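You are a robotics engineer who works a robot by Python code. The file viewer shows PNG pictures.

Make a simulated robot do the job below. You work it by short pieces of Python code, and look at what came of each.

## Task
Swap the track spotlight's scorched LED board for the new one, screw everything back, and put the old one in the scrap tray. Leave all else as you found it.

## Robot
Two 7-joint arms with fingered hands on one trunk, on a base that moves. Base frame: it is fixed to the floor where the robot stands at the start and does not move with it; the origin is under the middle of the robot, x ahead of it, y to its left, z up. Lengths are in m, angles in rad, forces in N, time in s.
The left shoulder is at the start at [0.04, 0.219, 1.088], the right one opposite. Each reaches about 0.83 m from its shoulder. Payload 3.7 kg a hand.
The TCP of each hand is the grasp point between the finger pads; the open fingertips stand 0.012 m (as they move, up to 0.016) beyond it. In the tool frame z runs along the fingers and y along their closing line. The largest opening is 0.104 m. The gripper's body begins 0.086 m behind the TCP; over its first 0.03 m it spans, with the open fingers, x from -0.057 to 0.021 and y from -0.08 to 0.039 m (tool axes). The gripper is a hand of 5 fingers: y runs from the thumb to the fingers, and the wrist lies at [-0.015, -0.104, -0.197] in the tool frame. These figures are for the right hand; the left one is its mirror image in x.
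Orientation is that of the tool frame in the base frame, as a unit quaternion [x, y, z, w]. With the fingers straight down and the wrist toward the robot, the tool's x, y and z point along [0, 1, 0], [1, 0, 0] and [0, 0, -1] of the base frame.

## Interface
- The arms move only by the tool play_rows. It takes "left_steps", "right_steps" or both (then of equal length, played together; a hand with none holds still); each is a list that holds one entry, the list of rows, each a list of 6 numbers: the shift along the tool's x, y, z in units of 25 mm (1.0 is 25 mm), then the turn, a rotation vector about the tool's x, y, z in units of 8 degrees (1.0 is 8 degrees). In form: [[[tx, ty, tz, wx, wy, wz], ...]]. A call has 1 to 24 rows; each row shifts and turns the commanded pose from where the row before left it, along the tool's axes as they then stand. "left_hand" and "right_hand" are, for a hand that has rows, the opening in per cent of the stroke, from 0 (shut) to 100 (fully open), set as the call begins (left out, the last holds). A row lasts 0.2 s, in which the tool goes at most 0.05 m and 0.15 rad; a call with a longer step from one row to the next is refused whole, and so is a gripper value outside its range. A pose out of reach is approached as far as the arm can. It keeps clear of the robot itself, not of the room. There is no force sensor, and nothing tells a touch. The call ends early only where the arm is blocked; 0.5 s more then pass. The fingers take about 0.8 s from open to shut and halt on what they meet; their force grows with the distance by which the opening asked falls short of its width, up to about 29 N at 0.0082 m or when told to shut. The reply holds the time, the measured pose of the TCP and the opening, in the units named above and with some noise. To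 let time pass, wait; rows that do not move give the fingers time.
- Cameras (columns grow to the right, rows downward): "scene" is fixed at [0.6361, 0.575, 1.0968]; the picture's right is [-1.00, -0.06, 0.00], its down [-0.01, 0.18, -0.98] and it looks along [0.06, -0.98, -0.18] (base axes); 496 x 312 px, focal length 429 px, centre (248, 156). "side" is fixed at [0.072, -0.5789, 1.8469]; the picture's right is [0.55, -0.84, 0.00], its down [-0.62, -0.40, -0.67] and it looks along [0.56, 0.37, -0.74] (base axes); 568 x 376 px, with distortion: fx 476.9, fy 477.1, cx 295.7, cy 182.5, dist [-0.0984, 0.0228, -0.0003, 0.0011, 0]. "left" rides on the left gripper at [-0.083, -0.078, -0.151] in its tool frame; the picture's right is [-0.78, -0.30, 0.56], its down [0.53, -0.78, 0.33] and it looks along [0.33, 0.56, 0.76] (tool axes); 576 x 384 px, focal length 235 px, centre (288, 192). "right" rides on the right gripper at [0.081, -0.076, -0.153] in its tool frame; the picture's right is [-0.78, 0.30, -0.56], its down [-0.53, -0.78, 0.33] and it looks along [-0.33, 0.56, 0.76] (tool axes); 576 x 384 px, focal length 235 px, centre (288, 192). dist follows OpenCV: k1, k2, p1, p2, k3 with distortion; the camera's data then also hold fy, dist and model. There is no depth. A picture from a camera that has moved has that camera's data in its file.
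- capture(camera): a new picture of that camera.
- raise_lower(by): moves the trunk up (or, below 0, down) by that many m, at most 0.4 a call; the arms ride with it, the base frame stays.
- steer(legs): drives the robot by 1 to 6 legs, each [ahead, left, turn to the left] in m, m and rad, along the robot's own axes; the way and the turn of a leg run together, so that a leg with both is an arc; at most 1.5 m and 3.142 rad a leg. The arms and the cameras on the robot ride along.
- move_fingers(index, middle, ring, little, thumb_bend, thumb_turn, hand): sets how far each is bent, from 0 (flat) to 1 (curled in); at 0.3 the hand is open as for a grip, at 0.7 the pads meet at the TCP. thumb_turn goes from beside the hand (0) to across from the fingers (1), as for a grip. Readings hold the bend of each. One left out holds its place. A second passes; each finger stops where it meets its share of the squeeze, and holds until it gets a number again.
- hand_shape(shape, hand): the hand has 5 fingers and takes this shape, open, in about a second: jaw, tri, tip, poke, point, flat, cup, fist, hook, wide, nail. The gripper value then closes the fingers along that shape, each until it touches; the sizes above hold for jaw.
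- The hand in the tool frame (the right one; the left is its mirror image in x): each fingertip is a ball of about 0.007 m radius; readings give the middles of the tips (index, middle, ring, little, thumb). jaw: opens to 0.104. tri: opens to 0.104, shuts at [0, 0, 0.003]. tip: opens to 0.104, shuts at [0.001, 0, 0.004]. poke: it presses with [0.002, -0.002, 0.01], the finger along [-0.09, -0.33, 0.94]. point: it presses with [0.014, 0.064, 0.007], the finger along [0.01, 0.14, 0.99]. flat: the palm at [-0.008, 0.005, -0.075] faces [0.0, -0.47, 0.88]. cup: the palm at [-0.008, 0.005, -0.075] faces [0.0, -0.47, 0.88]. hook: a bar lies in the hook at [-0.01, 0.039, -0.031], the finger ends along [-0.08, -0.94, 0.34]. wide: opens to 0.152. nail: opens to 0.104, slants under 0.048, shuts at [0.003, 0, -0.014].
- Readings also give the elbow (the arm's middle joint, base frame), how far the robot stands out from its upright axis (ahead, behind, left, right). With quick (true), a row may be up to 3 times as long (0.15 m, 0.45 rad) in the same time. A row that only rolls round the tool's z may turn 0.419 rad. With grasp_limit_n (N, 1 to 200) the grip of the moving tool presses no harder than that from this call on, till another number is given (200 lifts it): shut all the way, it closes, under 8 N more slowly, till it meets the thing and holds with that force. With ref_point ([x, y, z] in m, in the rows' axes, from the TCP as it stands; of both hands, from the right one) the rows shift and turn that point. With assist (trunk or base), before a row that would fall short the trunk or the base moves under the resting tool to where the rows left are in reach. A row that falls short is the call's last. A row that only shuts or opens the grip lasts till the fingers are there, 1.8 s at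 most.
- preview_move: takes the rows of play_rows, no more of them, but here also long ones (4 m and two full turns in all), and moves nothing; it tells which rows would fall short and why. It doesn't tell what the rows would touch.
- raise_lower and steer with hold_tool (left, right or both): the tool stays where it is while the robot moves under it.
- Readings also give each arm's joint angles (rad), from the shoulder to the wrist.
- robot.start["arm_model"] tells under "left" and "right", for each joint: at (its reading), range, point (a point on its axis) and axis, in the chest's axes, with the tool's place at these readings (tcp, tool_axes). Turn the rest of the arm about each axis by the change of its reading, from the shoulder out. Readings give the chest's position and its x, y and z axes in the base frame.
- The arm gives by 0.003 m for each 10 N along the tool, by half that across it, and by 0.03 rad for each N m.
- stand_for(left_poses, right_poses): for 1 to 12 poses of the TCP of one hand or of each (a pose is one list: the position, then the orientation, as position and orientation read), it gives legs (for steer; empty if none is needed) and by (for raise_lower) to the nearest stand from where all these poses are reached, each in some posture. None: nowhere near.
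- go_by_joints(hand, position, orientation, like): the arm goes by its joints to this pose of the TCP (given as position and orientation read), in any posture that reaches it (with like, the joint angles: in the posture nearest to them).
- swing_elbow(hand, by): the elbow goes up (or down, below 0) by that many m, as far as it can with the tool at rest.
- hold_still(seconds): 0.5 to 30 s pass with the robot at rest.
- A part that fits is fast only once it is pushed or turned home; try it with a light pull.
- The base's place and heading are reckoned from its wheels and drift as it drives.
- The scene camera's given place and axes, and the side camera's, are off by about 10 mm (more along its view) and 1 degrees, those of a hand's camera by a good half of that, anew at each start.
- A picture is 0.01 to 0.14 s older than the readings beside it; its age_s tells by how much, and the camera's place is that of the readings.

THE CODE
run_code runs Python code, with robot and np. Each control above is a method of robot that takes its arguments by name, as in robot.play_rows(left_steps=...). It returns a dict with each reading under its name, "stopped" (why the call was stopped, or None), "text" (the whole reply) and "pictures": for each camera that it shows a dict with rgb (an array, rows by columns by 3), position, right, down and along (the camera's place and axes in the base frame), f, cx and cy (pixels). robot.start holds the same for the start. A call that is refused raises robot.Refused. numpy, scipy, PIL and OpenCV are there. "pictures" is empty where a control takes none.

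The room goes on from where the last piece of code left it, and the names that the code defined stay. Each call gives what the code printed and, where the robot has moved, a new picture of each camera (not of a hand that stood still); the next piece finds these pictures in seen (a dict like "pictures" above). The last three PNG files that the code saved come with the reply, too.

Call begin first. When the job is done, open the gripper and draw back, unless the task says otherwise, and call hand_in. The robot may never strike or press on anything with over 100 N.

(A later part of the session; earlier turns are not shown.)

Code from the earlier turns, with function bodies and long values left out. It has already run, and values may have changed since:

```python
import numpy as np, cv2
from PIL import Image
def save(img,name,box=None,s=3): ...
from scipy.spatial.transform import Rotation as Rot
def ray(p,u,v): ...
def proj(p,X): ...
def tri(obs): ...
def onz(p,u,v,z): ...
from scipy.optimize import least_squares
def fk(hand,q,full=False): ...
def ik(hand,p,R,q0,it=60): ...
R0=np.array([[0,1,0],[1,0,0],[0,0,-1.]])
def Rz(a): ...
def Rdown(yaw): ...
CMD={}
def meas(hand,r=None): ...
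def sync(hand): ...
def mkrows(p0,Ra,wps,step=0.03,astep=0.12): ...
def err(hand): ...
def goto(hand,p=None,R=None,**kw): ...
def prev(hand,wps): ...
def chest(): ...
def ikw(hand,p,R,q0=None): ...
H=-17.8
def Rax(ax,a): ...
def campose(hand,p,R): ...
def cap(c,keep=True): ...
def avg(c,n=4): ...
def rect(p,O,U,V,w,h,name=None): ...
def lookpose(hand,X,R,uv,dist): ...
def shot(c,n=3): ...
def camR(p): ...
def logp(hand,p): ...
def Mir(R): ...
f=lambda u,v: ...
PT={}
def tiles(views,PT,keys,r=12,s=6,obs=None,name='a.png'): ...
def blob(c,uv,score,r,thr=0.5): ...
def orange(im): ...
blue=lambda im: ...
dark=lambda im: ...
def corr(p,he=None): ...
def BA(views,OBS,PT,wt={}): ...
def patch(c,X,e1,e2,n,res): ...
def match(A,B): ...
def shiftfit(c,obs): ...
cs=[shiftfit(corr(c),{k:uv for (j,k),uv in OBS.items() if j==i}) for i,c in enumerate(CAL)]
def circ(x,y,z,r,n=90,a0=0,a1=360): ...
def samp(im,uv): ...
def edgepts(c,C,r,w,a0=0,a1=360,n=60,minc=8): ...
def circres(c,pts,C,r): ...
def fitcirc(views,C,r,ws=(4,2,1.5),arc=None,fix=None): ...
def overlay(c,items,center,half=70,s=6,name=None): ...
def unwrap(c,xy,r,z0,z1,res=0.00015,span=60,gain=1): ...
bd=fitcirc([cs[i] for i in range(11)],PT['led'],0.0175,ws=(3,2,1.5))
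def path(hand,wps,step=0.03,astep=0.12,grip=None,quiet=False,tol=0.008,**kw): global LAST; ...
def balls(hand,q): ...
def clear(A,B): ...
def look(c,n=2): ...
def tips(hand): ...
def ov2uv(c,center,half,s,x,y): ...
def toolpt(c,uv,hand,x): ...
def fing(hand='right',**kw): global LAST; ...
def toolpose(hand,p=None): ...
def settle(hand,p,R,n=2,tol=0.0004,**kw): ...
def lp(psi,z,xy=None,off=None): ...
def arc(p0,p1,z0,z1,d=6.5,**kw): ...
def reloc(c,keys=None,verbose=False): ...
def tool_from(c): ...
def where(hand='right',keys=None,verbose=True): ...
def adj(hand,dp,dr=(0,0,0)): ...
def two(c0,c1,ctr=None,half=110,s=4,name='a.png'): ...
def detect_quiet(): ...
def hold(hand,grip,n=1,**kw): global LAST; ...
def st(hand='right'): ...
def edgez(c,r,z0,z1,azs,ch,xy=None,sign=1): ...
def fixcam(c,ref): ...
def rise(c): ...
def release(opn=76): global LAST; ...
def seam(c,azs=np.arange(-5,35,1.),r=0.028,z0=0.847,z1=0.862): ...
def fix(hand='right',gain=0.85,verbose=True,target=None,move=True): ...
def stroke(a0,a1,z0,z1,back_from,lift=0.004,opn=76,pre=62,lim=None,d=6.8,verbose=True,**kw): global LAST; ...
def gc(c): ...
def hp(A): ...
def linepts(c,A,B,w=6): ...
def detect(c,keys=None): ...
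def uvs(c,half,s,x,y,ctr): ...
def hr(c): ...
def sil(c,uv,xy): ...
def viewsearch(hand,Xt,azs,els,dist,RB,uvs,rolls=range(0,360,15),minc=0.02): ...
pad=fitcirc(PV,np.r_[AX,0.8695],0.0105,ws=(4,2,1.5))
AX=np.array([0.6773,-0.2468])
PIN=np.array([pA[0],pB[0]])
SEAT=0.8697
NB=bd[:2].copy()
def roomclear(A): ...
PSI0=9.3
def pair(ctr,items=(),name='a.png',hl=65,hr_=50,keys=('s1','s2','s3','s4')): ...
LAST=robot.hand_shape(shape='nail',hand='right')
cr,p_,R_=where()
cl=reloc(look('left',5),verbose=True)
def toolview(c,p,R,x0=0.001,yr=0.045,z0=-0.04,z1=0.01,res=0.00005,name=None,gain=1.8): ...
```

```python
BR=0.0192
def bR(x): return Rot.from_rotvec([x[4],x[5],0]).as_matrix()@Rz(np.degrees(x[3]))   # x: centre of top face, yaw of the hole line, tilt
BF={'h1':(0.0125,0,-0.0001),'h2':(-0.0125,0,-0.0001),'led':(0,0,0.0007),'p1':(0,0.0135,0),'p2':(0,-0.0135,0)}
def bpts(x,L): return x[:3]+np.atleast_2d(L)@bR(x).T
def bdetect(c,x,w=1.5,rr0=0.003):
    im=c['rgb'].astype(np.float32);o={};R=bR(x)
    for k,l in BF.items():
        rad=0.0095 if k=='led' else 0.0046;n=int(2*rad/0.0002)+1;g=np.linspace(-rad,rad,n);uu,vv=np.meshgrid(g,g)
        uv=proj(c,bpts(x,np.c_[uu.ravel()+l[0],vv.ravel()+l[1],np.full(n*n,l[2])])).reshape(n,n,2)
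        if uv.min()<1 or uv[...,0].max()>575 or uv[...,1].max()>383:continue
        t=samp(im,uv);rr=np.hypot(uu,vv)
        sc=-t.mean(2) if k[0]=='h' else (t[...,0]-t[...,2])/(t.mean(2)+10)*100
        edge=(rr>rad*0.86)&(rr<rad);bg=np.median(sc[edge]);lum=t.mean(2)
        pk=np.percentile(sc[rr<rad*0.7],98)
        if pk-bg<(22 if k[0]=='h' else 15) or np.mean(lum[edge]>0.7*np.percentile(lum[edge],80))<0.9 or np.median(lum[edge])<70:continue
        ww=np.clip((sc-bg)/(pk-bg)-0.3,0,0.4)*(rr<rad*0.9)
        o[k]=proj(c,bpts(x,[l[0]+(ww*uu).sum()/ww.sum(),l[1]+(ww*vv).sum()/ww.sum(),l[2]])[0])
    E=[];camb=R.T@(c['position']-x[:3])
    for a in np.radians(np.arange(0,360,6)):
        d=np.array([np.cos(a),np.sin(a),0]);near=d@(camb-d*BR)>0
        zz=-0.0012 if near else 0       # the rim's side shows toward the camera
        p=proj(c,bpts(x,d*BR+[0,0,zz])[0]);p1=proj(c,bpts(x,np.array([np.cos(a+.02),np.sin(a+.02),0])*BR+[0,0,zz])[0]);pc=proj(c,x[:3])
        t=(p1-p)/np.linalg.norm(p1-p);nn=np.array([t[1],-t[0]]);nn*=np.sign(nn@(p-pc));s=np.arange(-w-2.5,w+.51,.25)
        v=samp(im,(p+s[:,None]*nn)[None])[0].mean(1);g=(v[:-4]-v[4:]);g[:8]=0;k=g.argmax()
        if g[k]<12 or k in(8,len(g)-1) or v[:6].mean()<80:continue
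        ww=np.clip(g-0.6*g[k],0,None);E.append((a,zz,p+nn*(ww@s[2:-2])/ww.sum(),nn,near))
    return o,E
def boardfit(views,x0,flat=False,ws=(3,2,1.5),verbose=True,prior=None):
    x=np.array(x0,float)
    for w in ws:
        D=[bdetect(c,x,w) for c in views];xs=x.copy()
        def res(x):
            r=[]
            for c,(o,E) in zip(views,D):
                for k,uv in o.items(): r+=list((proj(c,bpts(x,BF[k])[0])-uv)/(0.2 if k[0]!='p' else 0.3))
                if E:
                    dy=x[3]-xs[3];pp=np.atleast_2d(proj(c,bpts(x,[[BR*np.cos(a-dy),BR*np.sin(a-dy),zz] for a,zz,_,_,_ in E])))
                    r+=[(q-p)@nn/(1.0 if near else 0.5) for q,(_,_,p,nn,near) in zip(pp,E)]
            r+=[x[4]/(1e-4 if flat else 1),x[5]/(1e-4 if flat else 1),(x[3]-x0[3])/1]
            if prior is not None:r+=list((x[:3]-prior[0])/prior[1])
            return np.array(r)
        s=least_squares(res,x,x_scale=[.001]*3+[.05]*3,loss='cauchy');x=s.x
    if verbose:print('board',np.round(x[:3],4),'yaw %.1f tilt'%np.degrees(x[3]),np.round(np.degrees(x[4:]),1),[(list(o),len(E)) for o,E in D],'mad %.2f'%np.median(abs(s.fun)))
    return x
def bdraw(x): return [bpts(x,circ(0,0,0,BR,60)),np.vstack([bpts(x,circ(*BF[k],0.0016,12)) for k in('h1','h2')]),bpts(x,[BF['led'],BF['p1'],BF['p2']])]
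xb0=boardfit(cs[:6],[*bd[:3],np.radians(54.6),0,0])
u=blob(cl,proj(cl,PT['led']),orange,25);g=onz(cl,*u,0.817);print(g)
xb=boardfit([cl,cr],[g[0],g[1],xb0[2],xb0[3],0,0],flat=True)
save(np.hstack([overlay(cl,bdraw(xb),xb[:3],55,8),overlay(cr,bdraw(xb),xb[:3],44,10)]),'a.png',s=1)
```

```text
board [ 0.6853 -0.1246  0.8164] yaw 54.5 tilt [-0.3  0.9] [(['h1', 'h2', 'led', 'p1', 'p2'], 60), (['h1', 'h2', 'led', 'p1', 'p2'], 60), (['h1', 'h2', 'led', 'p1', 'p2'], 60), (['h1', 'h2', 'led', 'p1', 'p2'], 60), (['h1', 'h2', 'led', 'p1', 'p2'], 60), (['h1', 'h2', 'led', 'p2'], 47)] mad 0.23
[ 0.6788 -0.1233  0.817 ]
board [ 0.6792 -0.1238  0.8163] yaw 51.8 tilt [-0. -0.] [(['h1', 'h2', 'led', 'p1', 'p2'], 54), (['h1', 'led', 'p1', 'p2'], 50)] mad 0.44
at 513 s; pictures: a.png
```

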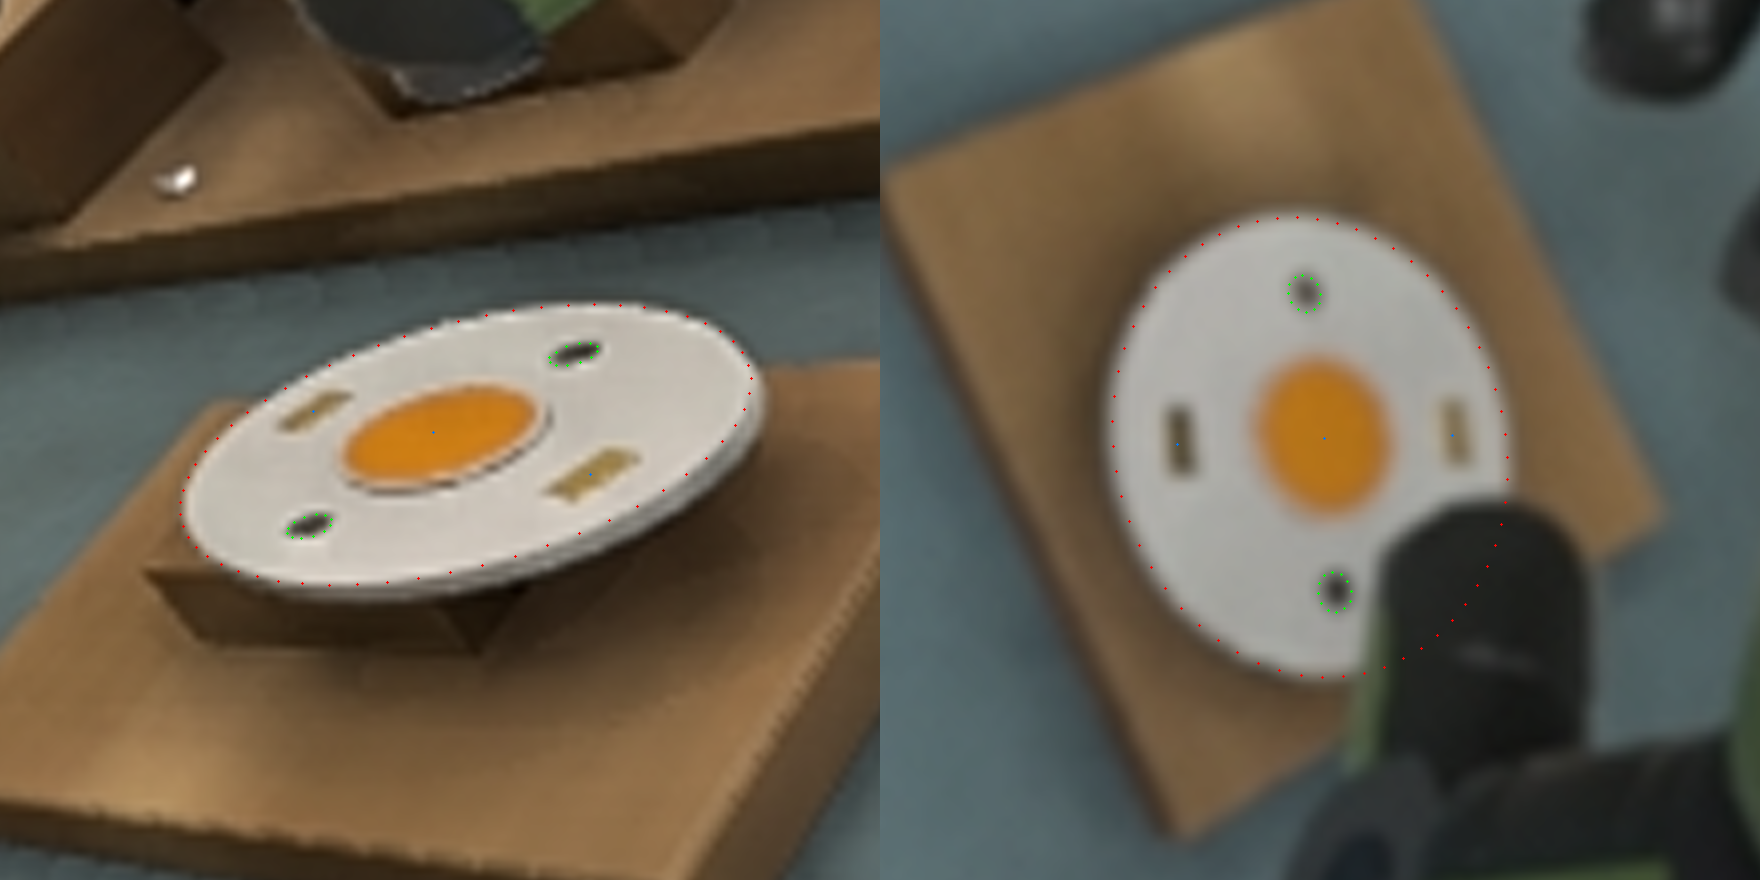

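```python
OFFN=np.array([0.0015,0.0006,0]);PS=14.0
GB=xb[:2]+0.002*np.array([1,-0.1])
PT['led']=xb[:3]+[0,0,0.0007];LM=['s1','s2','s3','s4','led']
path('right',arc(40,PS,0.835,0.825,xy=GB,off=OFFN),grip=50);fix();print()
goto('right',*lp(PS,0.8075,GB,OFFN),step=0.005);fix(target=lp(PS,0.8066,GB,OFFN));print()
hold('right',44,2)
cr,p_,R_=where();cl=reloc(look('left',4),verbose=True)
save(np.hstack([overlay(cl,bdraw(xb),xb[:3],70,6.5),overlay(cr,bdraw(xb),xb[:3],50,9.1)]),'a.png',s=1)
```

```text
right at [ 0.6806 -0.1241  0.8243] err mm [ 0.1  1.3 -0.7] deg [ 0.16 -0.01 -0.09] gap 0.0526
fix [ 0.1 -0.3 -0.9] [ 0.18 -0.07 -0.1 ] 2 | 
right at [ 0.6796 -0.1261  0.8073] err mm [-0.9 -0.7 -0.2] deg [ 0.16 -0.17 -0.01] gap 0.0526
fix [ 0.3 -0.8  0.5] [ 0.17 -0.14 -0.06] 2 | 
gap 0.0462 tips [[0.7, 30.6, -14.0], [-7.8, -3.9, -47.3], [-25.4, -7.3, -56.0], [0.6, -31.1, -14.0]] err [-0.9  1.1  0.5] [ 0.16 -0.17 -0.01] None
reloc ['s2', 'led'] [-0.53 -0.49 -0.22 -0.68  0.45  0.71] res [ 0.06 -0.07 -0.04  0.1 ]
right seen - cmd mm [-0.41 -0.13 -0.51] deg [ 0.09 -0.11 -0.05] n 2
at 517 s; pictures: scene, right, side, a.png
```

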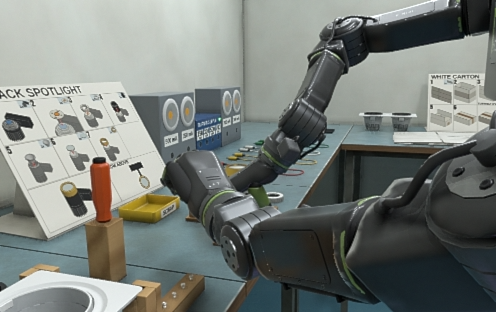

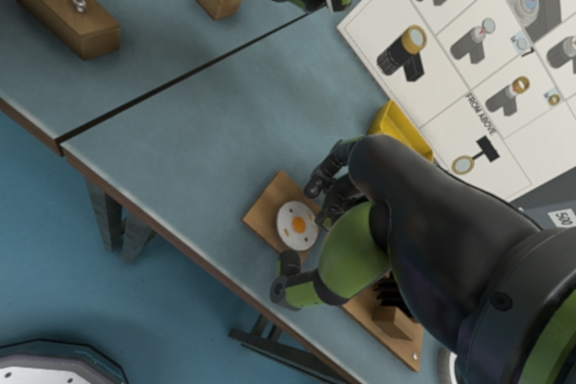

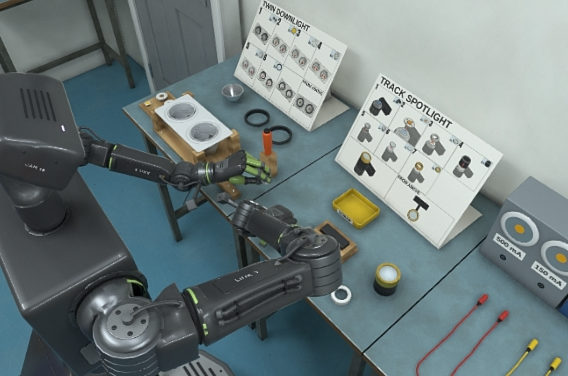

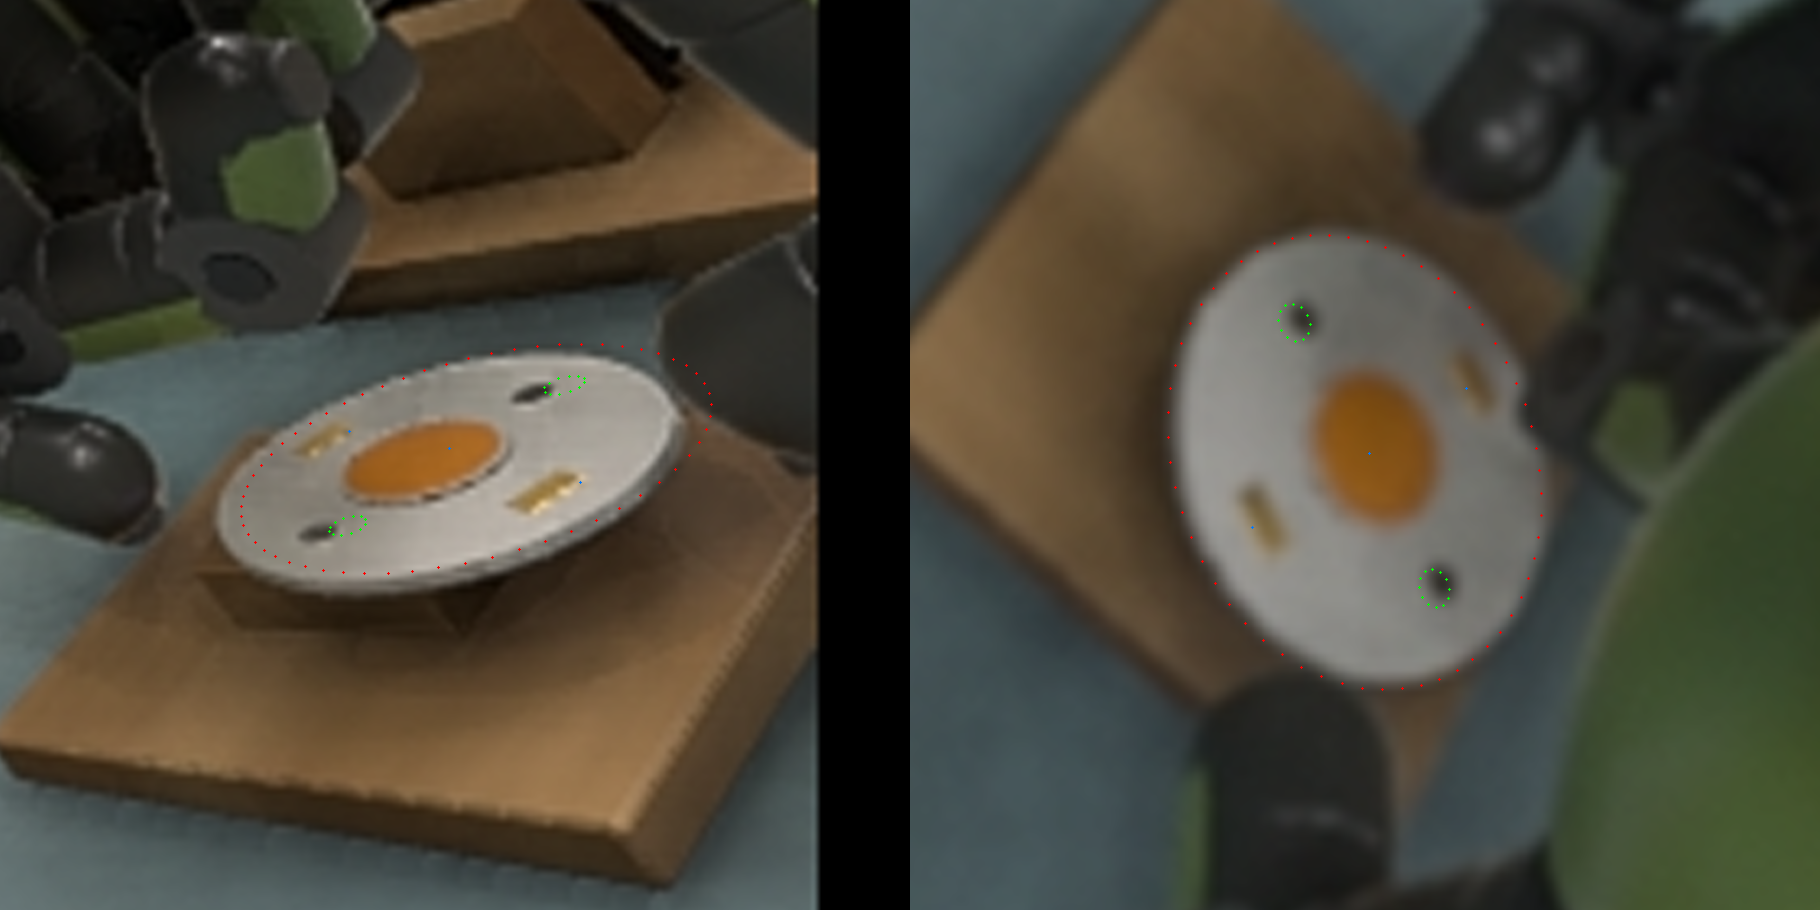

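```python
def regboard(c,x):
    u=blob(c,proj(c,bpts(x,BF['led'])[0]),orange,14);g=onz(c,*u,x[2]+0.0007);q=dict(c);q['position']=c['position']+(x[:3]+[0,0,.0007]-g)
    y=boardfit([q],x,flat=True,verbose=False);q['position']=q['position']+(x[:3]-y[:3]);print('reg shift',np.round((q['position']-c['position'])*1000,1),'dyaw',np.degrees(y[3]-x[3]).round(1));return q
cl2=regboard(cl,xb);print('board top in tool',R_.T@(xb[:3]-p_))
toolview(cl2,p_,R_,z0=-0.03,z1=0.012,name='a.png');
```

```text
reg shift [-2.8  0.1  0.4] dyaw -0.0
board top in tool [ 0.0017 -0.001  -0.0102]
at 517 s; pictures: a.png
```

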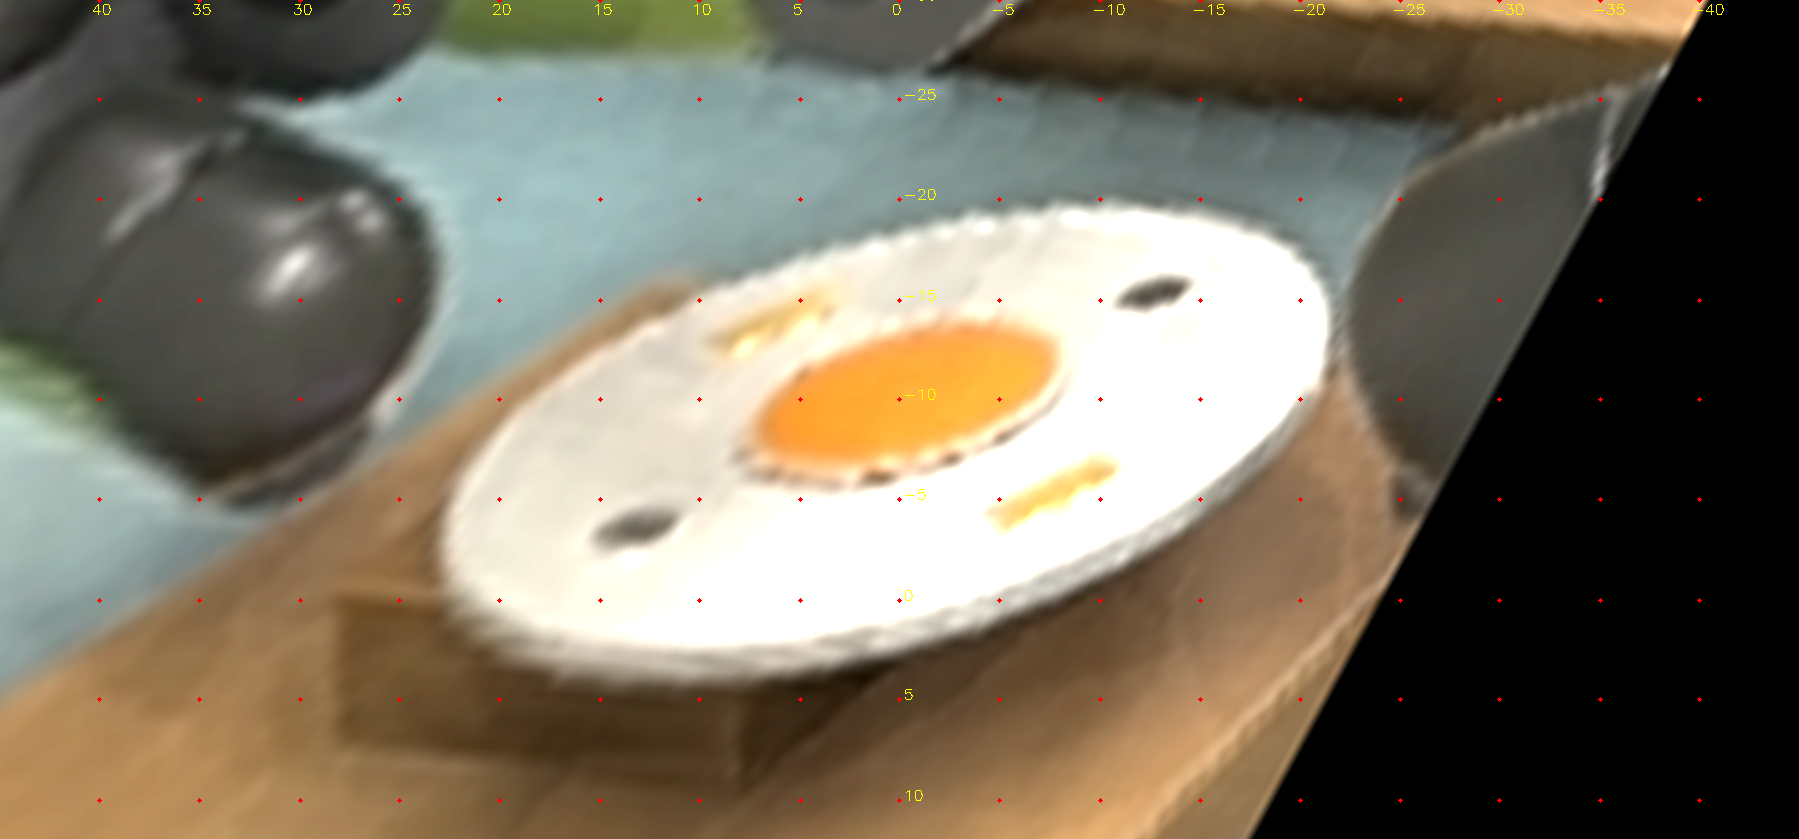

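```python
hold('right',0,3,grasp_limit_n=5)
def bothfit(x0,keys=('s1','s2','s3','s4'),name='a.png',hl=65,hr_=50,flat=False,cl_fixed=None):
    cr=reloc(look('right',2),keys);cl=look('left',2)
    if cl_fixed is not None: q=dict(cl_fixed);q['rgb']=cl['rgb'];cl=q
    else: cl=reloc(cl,keys)
    x=boardfit([cl,cr],x0,flat=flat,ws=(4,3,2,1.5));p,R=tool_from(cr);print('   in tool',np.round(R.T@(x[:3]-p)*1000,1))
    if name:save(np.hstack([overlay(cl,bdraw(x),x[:3],hl,450/hl),overlay(cr,bdraw(x),x[:3],hr_,450/hr_)]),name,s=1)
    return x,cl,cr
x1,cl,cr=bothfit(xb+[0.002,0,0,0,0,0],cl_fixed=cl2)
```

```text
gap 0.0324 tips [[1.9, 22.8, -14.0], [-9.7, -3.2, -55.4], [-25.2, -6.9, -62.1], [1.9, -25.4, -14.4]] err [-0.6  1.   1. ] [ 0.16 -0.17 -0.01] None
board [ 0.6804 -0.1232  0.8169] yaw 52.2 tilt [0.5 0.4] [(['h1', 'h2', 'led', 'p1', 'p2'], 38), (['h1', 'h2', 'led', 'p1', 'p2'], 52)] mad 0.33
   in tool [ 0.8  0.1 -9.4]
at 519 s; pictures: scene, right, side, a.png
```

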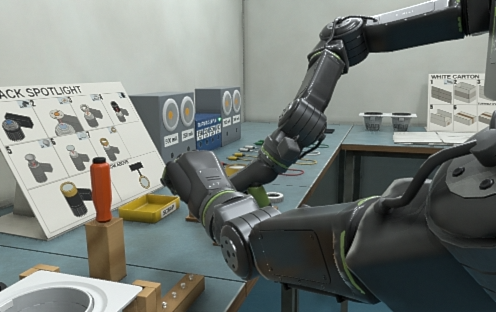

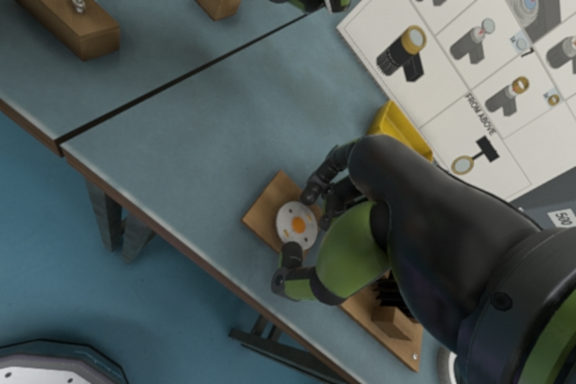

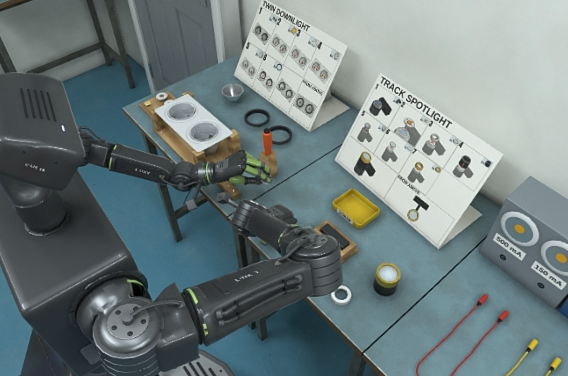

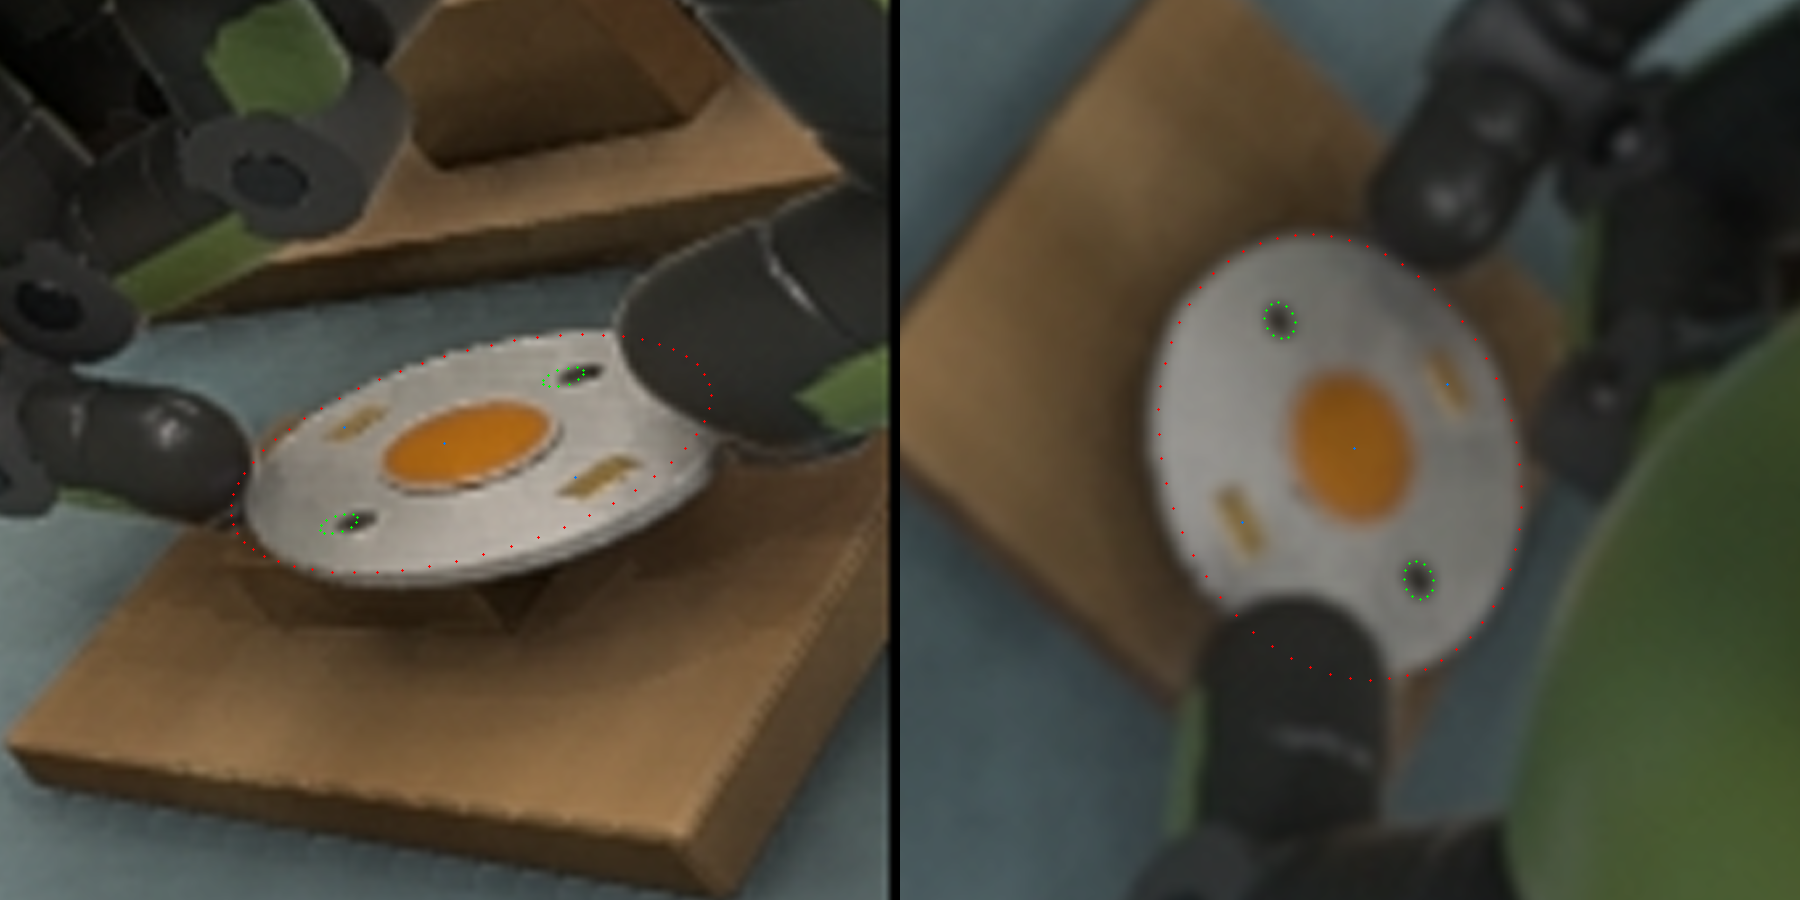

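```python
def inhand(x0t,c=None,verbose=True,prior=None):
    # board pose in the tool frame from the right camera alone (no pose noise): work in a frame where the tool is at Rdown(0), origin 0
    c=c or look('right',2);q=corr({**campose('right',np.zeros(3),R0),'cam':'right'});q['rgb']=c['rgb']
    return boardfit([q],x0t,ws=(3,2,1.5),verbose=verbose,prior=prior),q
xt=np.r_[R0@[0.0008,0.0001,-0.0094],np.radians(52.2-(H+PS)),0,0]
xt0,q0_=inhand(xt,cr)
goto('right',*lp(PS,0.8096,GB,OFFN),step=0.0015);st()
xt1,q1_=inhand(xt0);l1=look('left')
if LAST['right_finger_gap']>0.030 and np.degrees(np.abs(xt1[4:]-xt0[4:]).max())<8:
    LAST=robot.hold_still(seconds=1.5);st();xt2,q1_=inhand(xt1);l1=look('left')
else:
    goto('right',*lp(PS,0.8066,GB,OFFN),grip=46,grasp_limit_n=15)
save(np.hstack([overlay(l1,[],x1[:3],65,450/65),overlay(q1_,bdraw(xt1),xt1[:3],50,9)]),'a.png',s=1)
```

```text
board [0.0009 0.     0.008 ] yaw 56.6 tilt [-0.2 -0.6] [(['h1', 'h2', 'led', 'p1', 'p2'], 52)] mad 0.12
right at [ 0.6798 -0.1249  0.8088] err mm [-0.7  0.5 -0.8] deg [ 0.16 -0.17 -0.01] gap 0.0316
gap 0.0316 tips [[2.8, 23.3, -12.8], [-9.5, -2.4, -56.7], [-25.1, -4.0, -63.0], [1.9, -25.4, -14.4]] err [-0.7  0.5 -0.8] [ 0.16 -0.17 -0.01]
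board [0.0009 0.0004 0.0075] yaw 56.9 tilt [-2.3  0.2] [(['h1', 'h2', 'led', 'p1', 'p2'], 52)] mad 0.11
gap 0.0316 tips [[2.8, 23.3, -12.8], [-9.5, -2.4, -56.7], [-25.1, -4.0, -63.0], [1.9, -25.4, -14.4]] err [-0.6  0.5 -0.8] [ 0.16 -0.17 -0.01]
board [0.0009 0.0003 0.0075] yaw 56.9 tilt [-2.3  0.3] [(['h1', 'h2', 'led', 'p1', 'p2'], 52)] mad 0.10
at 522 s; pictures: scene, side, a.png
```

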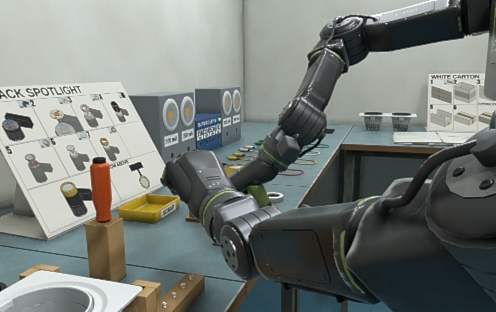

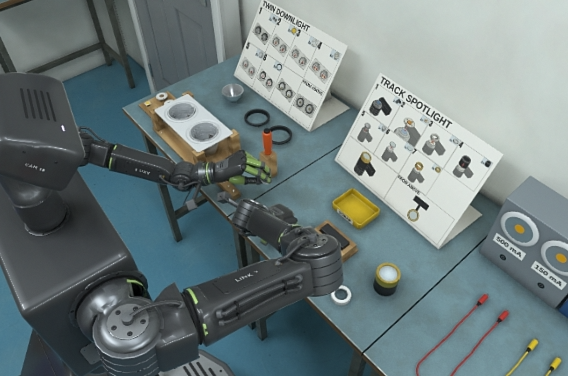

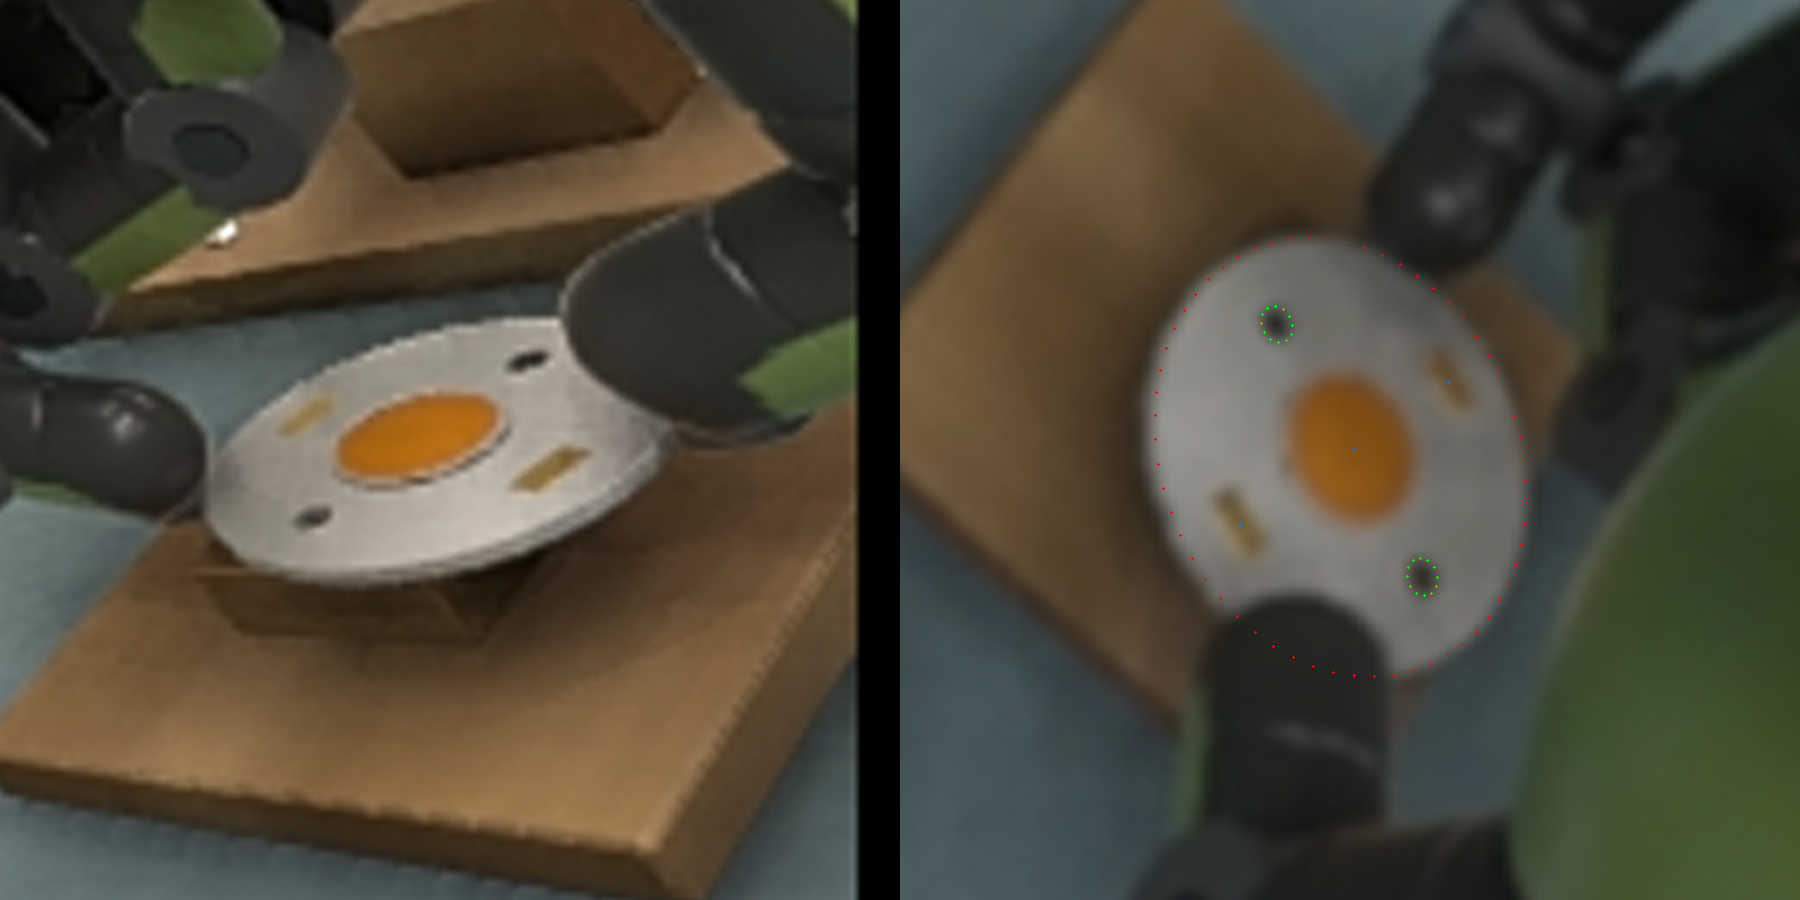

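```python
goto('right',*lp(PS,0.8130,GB,OFFN),step=0.0015);st();xt2,q1_=inhand(xt2)
LAST=robot.hold_still(seconds=3);xt3,q1_=inhand(xt2);l1=look('left')
save(np.hstack([overlay(l1,[],x1[:3],65,450/65),overlay(q1_,bdraw(xt3),xt3[:3],50,9)]),'a.png',s=1)
```

```text
right at [ 0.6816 -0.1247  0.8125] err mm [ 1.1  0.7 -0.5] deg [ 0.16 -0.17 -0.01] gap 0.0316
gap 0.0316 tips [[2.8, 23.3, -12.8], [-9.5, -2.4, -56.7], [-25.1, -4.0, -63.0], [1.9, -25.4, -14.4]] err [ 1.1  0.7 -0.5] [ 0.16 -0.17 -0.01]
board [0.001  0.0002 0.0072] yaw 57.1 tilt [-2.5 -0.1] [(['h1', 'h2', 'led', 'p1', 'p2'], 51)] mad 0.13
board [0.001  0.0002 0.0072] yaw 57.1 tilt [-2.4  0.1] [(['h1', 'h2', 'led', 'p1', 'p2'], 52)] mad 0.12
at 526 s; pictures: scene, right, side, a.png
```

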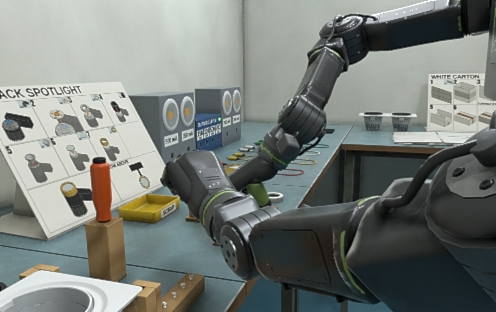

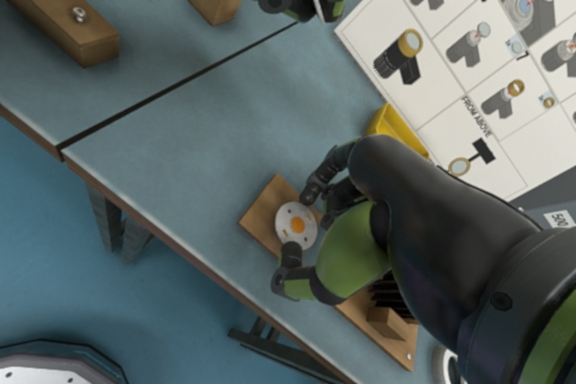

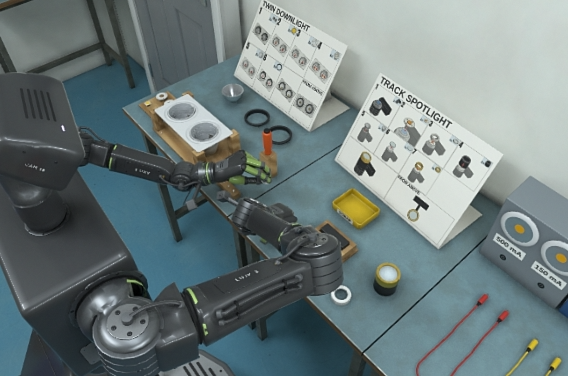

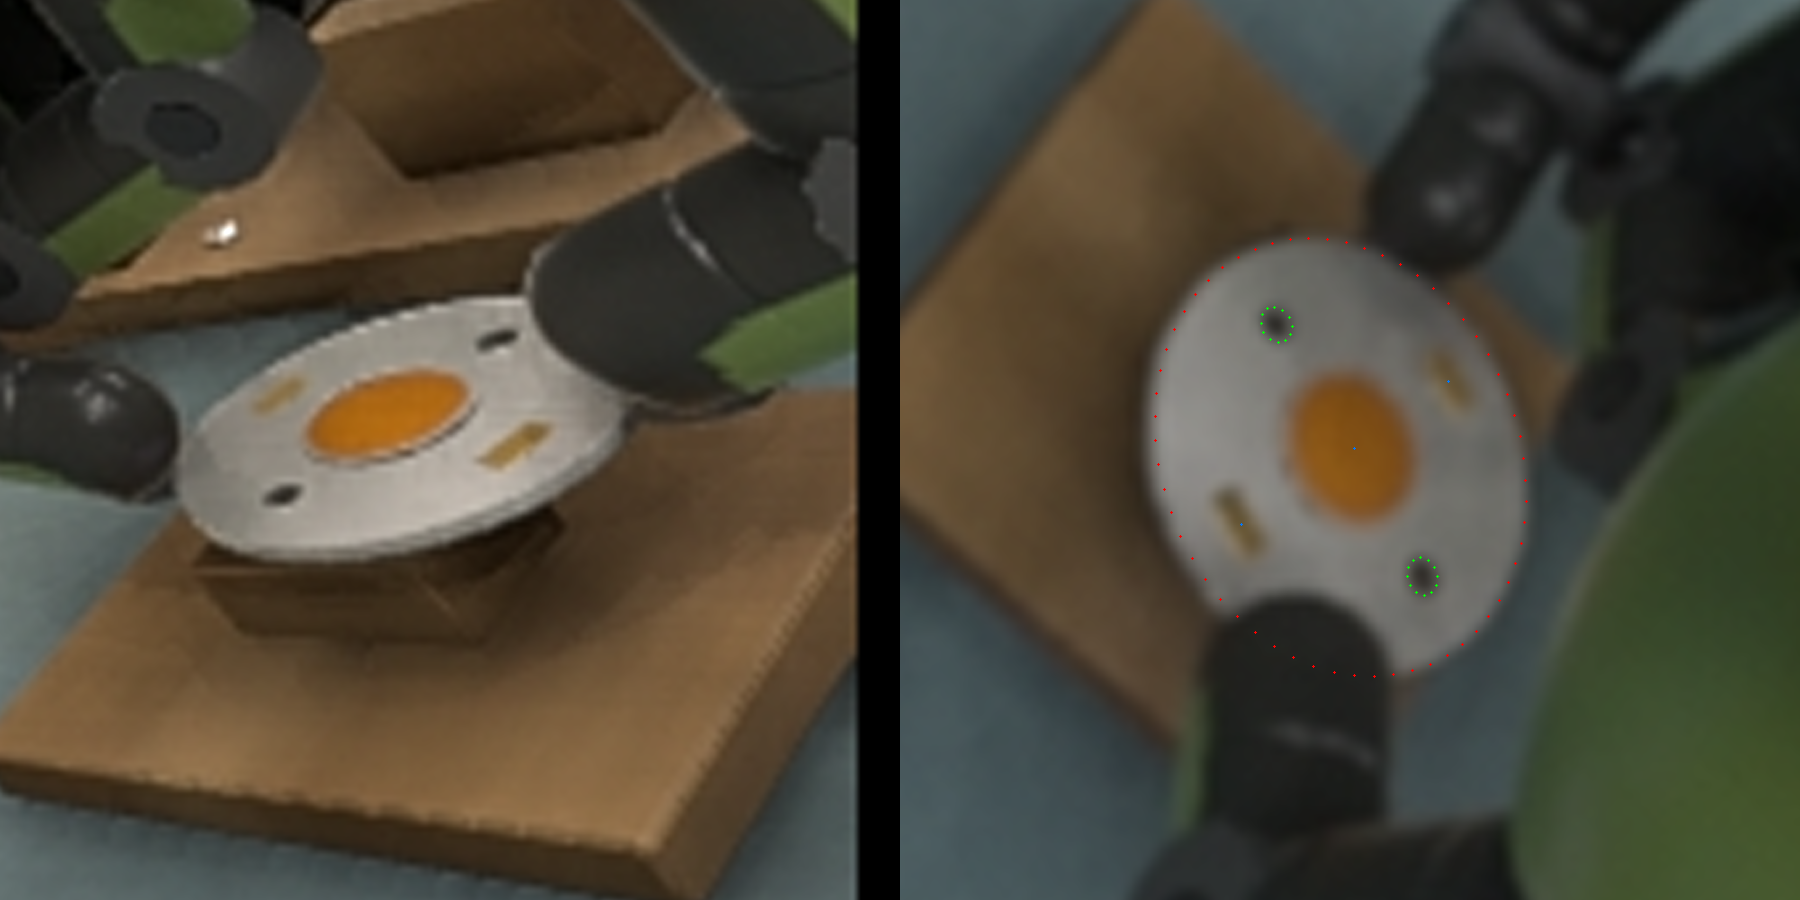

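```python
LM=['s1','s2','s3','s4'];OFFB=np.array([0.0003,0.0008,0]);PP=36.3
wps=[lp(PS,0.895,GB,OFFN),lp(PP,0.895,AX,OFFB)];print(prev('right',wps))
path('right',wps,step=0.012,astep=0.04);st();xt3,q1_=inhand(xt3)
RB=balls('right',LAST['right_joint angles']);RB=np.vstack([RB,RB-[0,0,0.035,0]])
out=viewsearch('left',np.r_[AX,0.872],(120,135,150),(13,),0.19,RB,((450,200),(420,270),(480,120),(470,260),(490,190)),minc=0.012)
out=[o for o in out if o[5]<45]
for o in out[:8]:print(o[:7],np.round(o[8],2),np.round(Rz(-H)@o[7][:,2],2))
```

```text
every row is in reach
right fingertips at the last pose, as now bent (base frame): [[0.698, -0.236, 0.908], [0.677, -0.255, 0.952], [0.68, -0.271, 0.958], [0.682, -0.282, 0.964], [0.652, -0.251, 0.91]]
right at [ 0.6753 -0.2454  0.8961] err mm [-1.3  1.9  1.1] deg [-0.19  0.13 -0.11] gap 0.0316
gap 0.0316 tips [[2.8, 23.3, -12.8], [-9.5, -2.4, -56.7], [-25.1, -4.0, -63.0], [1.9, -25.4, -14.4]] err [-1.3  1.9  1.1] [-0.19  0.13 -0.11]
board [0.0008 0.0004 0.0075] yaw 57.3 tilt [-4.1 -0.3] [(['h1', 'h2', 'led', 'p1', 'p2'], 48)] mad 0.21
(0.051, 0.62, 150, 13, (490, 190), 21, array([ 0.7353, -0.1489,  0.9308])) [ 0.1   0.22 -0.57  1.77 -1.55 -0.26  1.55] [ 0.89 -0.19 -0.41]
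(0.05, 0.49, 135, 13, (480, 120), 25, array([ 0.765 , -0.1538,  0.9302])) [ 0.14  0.09 -0.3   1.73 -2.13  0.27  1.85] [ 0.86 -0.21 -0.47]
(0.057, 0.65, 150, 13, (480, 120), 32, array([ 0.7385, -0.1324,  0.9258])) [ 0.31  0.44 -0.91  1.87 -1.02 -0.68  1.06] [ 0.87  0.01 -0.49]
(0.047, 0.65, 135, 13, (490, 190), 7, array([ 0.7619, -0.1622,  0.9178])) [ 0.37  0.44 -0.8   1.6  -1.88 -0.27  2.35] [ 0.79 -0.43 -0.44]
(0.044, 0.33, 120, 13, (480, 120), 22, array([ 0.7867, -0.1791,  0.9283])) [ 0.71  0.57 -1.12  1.49 -2.22 -0.22  2.67] [ 0.77 -0.43 -0.48]
(0.037, 0.64, 150, 13, (450, 200), 16, array([ 0.733 , -0.1601,  0.9045])) [ 0.12  0.24 -0.6   1.71 -1.46 -0.25  1.7 ] [ 0.82 -0.32 -0.48]
(0.037, 0.63, 150, 13, (470, 260), 21, array([ 0.7325, -0.1623,  0.9227])) [ 0.25  0.35 -0.82  1.62 -1.85 -0.56  2.37] [ 0.85 -0.41 -0.31]
(0.036, 0.68, 135, 13, (490, 190), 16, array([ 0.753 , -0.1739,  0.9453])) [ 0.43  0.49 -0.87  1.64 -2.04 -0.26  2.32] [ 0.84 -0.41 -0.37]
at 530 s; pictures: scene, right, side
```

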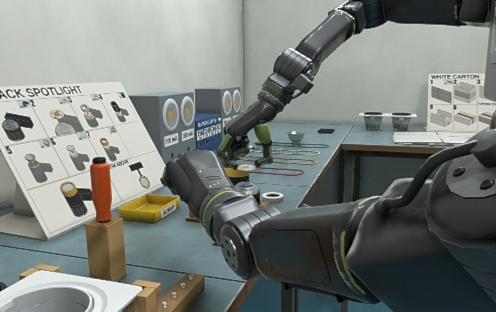

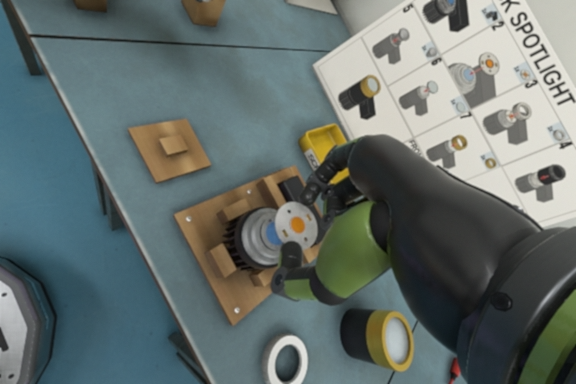

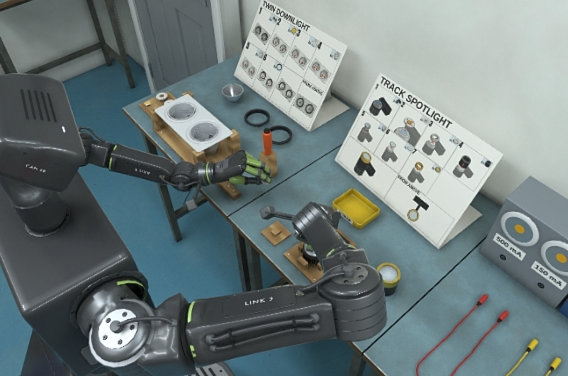

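```python
OBSL=(out[3][6],out[3][7]);sync('left');print(prev('left',[OBSL]))
goto('left',*OBSL,step=0.02);B=balls('left',LAST['left_joint angles']);print(LAST['left_elbow'],roomclear(B),clear(B,RB))
fix(target=lp(PP,0.878,AX,OFFB));print()
def pinsdraw(): return np.vstack([circ(*p[:2],z,0.0012,10) for p in PIN for z in(SEAT,0.8732)])
def measure(name='a.png',hl=60,hr_=45):
    cr=reloc(look('right',4),verbose=True);cl=reloc(look('left',4),verbose=True);p,R=tool_from(cr)
    Rt=R@R0.T;x0=np.r_[p+Rt@xt3[:3],xt3[3]+np.arctan2(Rt[1,0],Rt[0,0]),(Rt@np.r_[xt3[4:],0])[:2]]
    x=boardfit([cl,cr],x0,ws=(4,3,2,1.5));print('  offset to pins mm',np.round((x[:2]-AX)*1000,2),'underside over seat %.1f'%((x[2]-0.0016-SEAT)*1000),'dyaw %.1f'%(np.degrees(x[3])-75.3),'tool-cmd',np.round((p-CMD['right'][0])*1000,1))
    it=bdraw(x)[:2]+[pinsdraw(),circ(*pad),circ(*AX,0.8615,0.0247,60)]
    save(np.hstack([overlay(cl,it,np.r_[AX,0.872],hl,450/hl),overlay(cr,it,np.r_[AX,0.872],hr_,450/hr_)]),name,s=1);return x,cl,cr
x,cl,cr=measure()
```

```text
every row is in reach
left fingertips at the last pose, as now bent (base frame): [[0.759, -0.172, 0.92], [0.772, -0.16, 0.923], [0.739, -0.101, 0.945], [0.744, -0.088, 0.947], [0.762, -0.16, 0.912]]
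left at [ 0.7603 -0.164   0.9169] err mm [-1.6 -1.8 -0.9] deg [-0.06 -0.09  0.03] gap 0.0
[0.4587, 0.2598, 0.9297] 0.04882945450535544 0.051967885945341755
fix [-1.5 -0.2 -0.1] [-0.04  0.06 -0.08] 3 | 
reloc ['s1', 's2', 's3'] [ 0.11 -1.08  0.13 -0.46 -0.46 -0.44] res [ 0.11  0.13 -0.1   0.02  0.04 -0.15]
reloc ['s3'] [ 0.25 -0.01  0.32 -0.15 -0.26  0.11] res [-0.01 -0.01]
board [ 0.678  -0.2447  0.8865] yaw 76.1 tilt [-3.1 -0.4] [(['h1', 'h2', 'led', 'p1'], 57), (['h1', 'h2', 'led', 'p1', 'p2'], 51)] mad 0.33
  offset to pins mm [0.66 2.07] underside over seat 15.2 dyaw 0.8 tool-cmd [1.2 1.7 0.1]
at 533 s; pictures: scene, right, left, side, a.png
```

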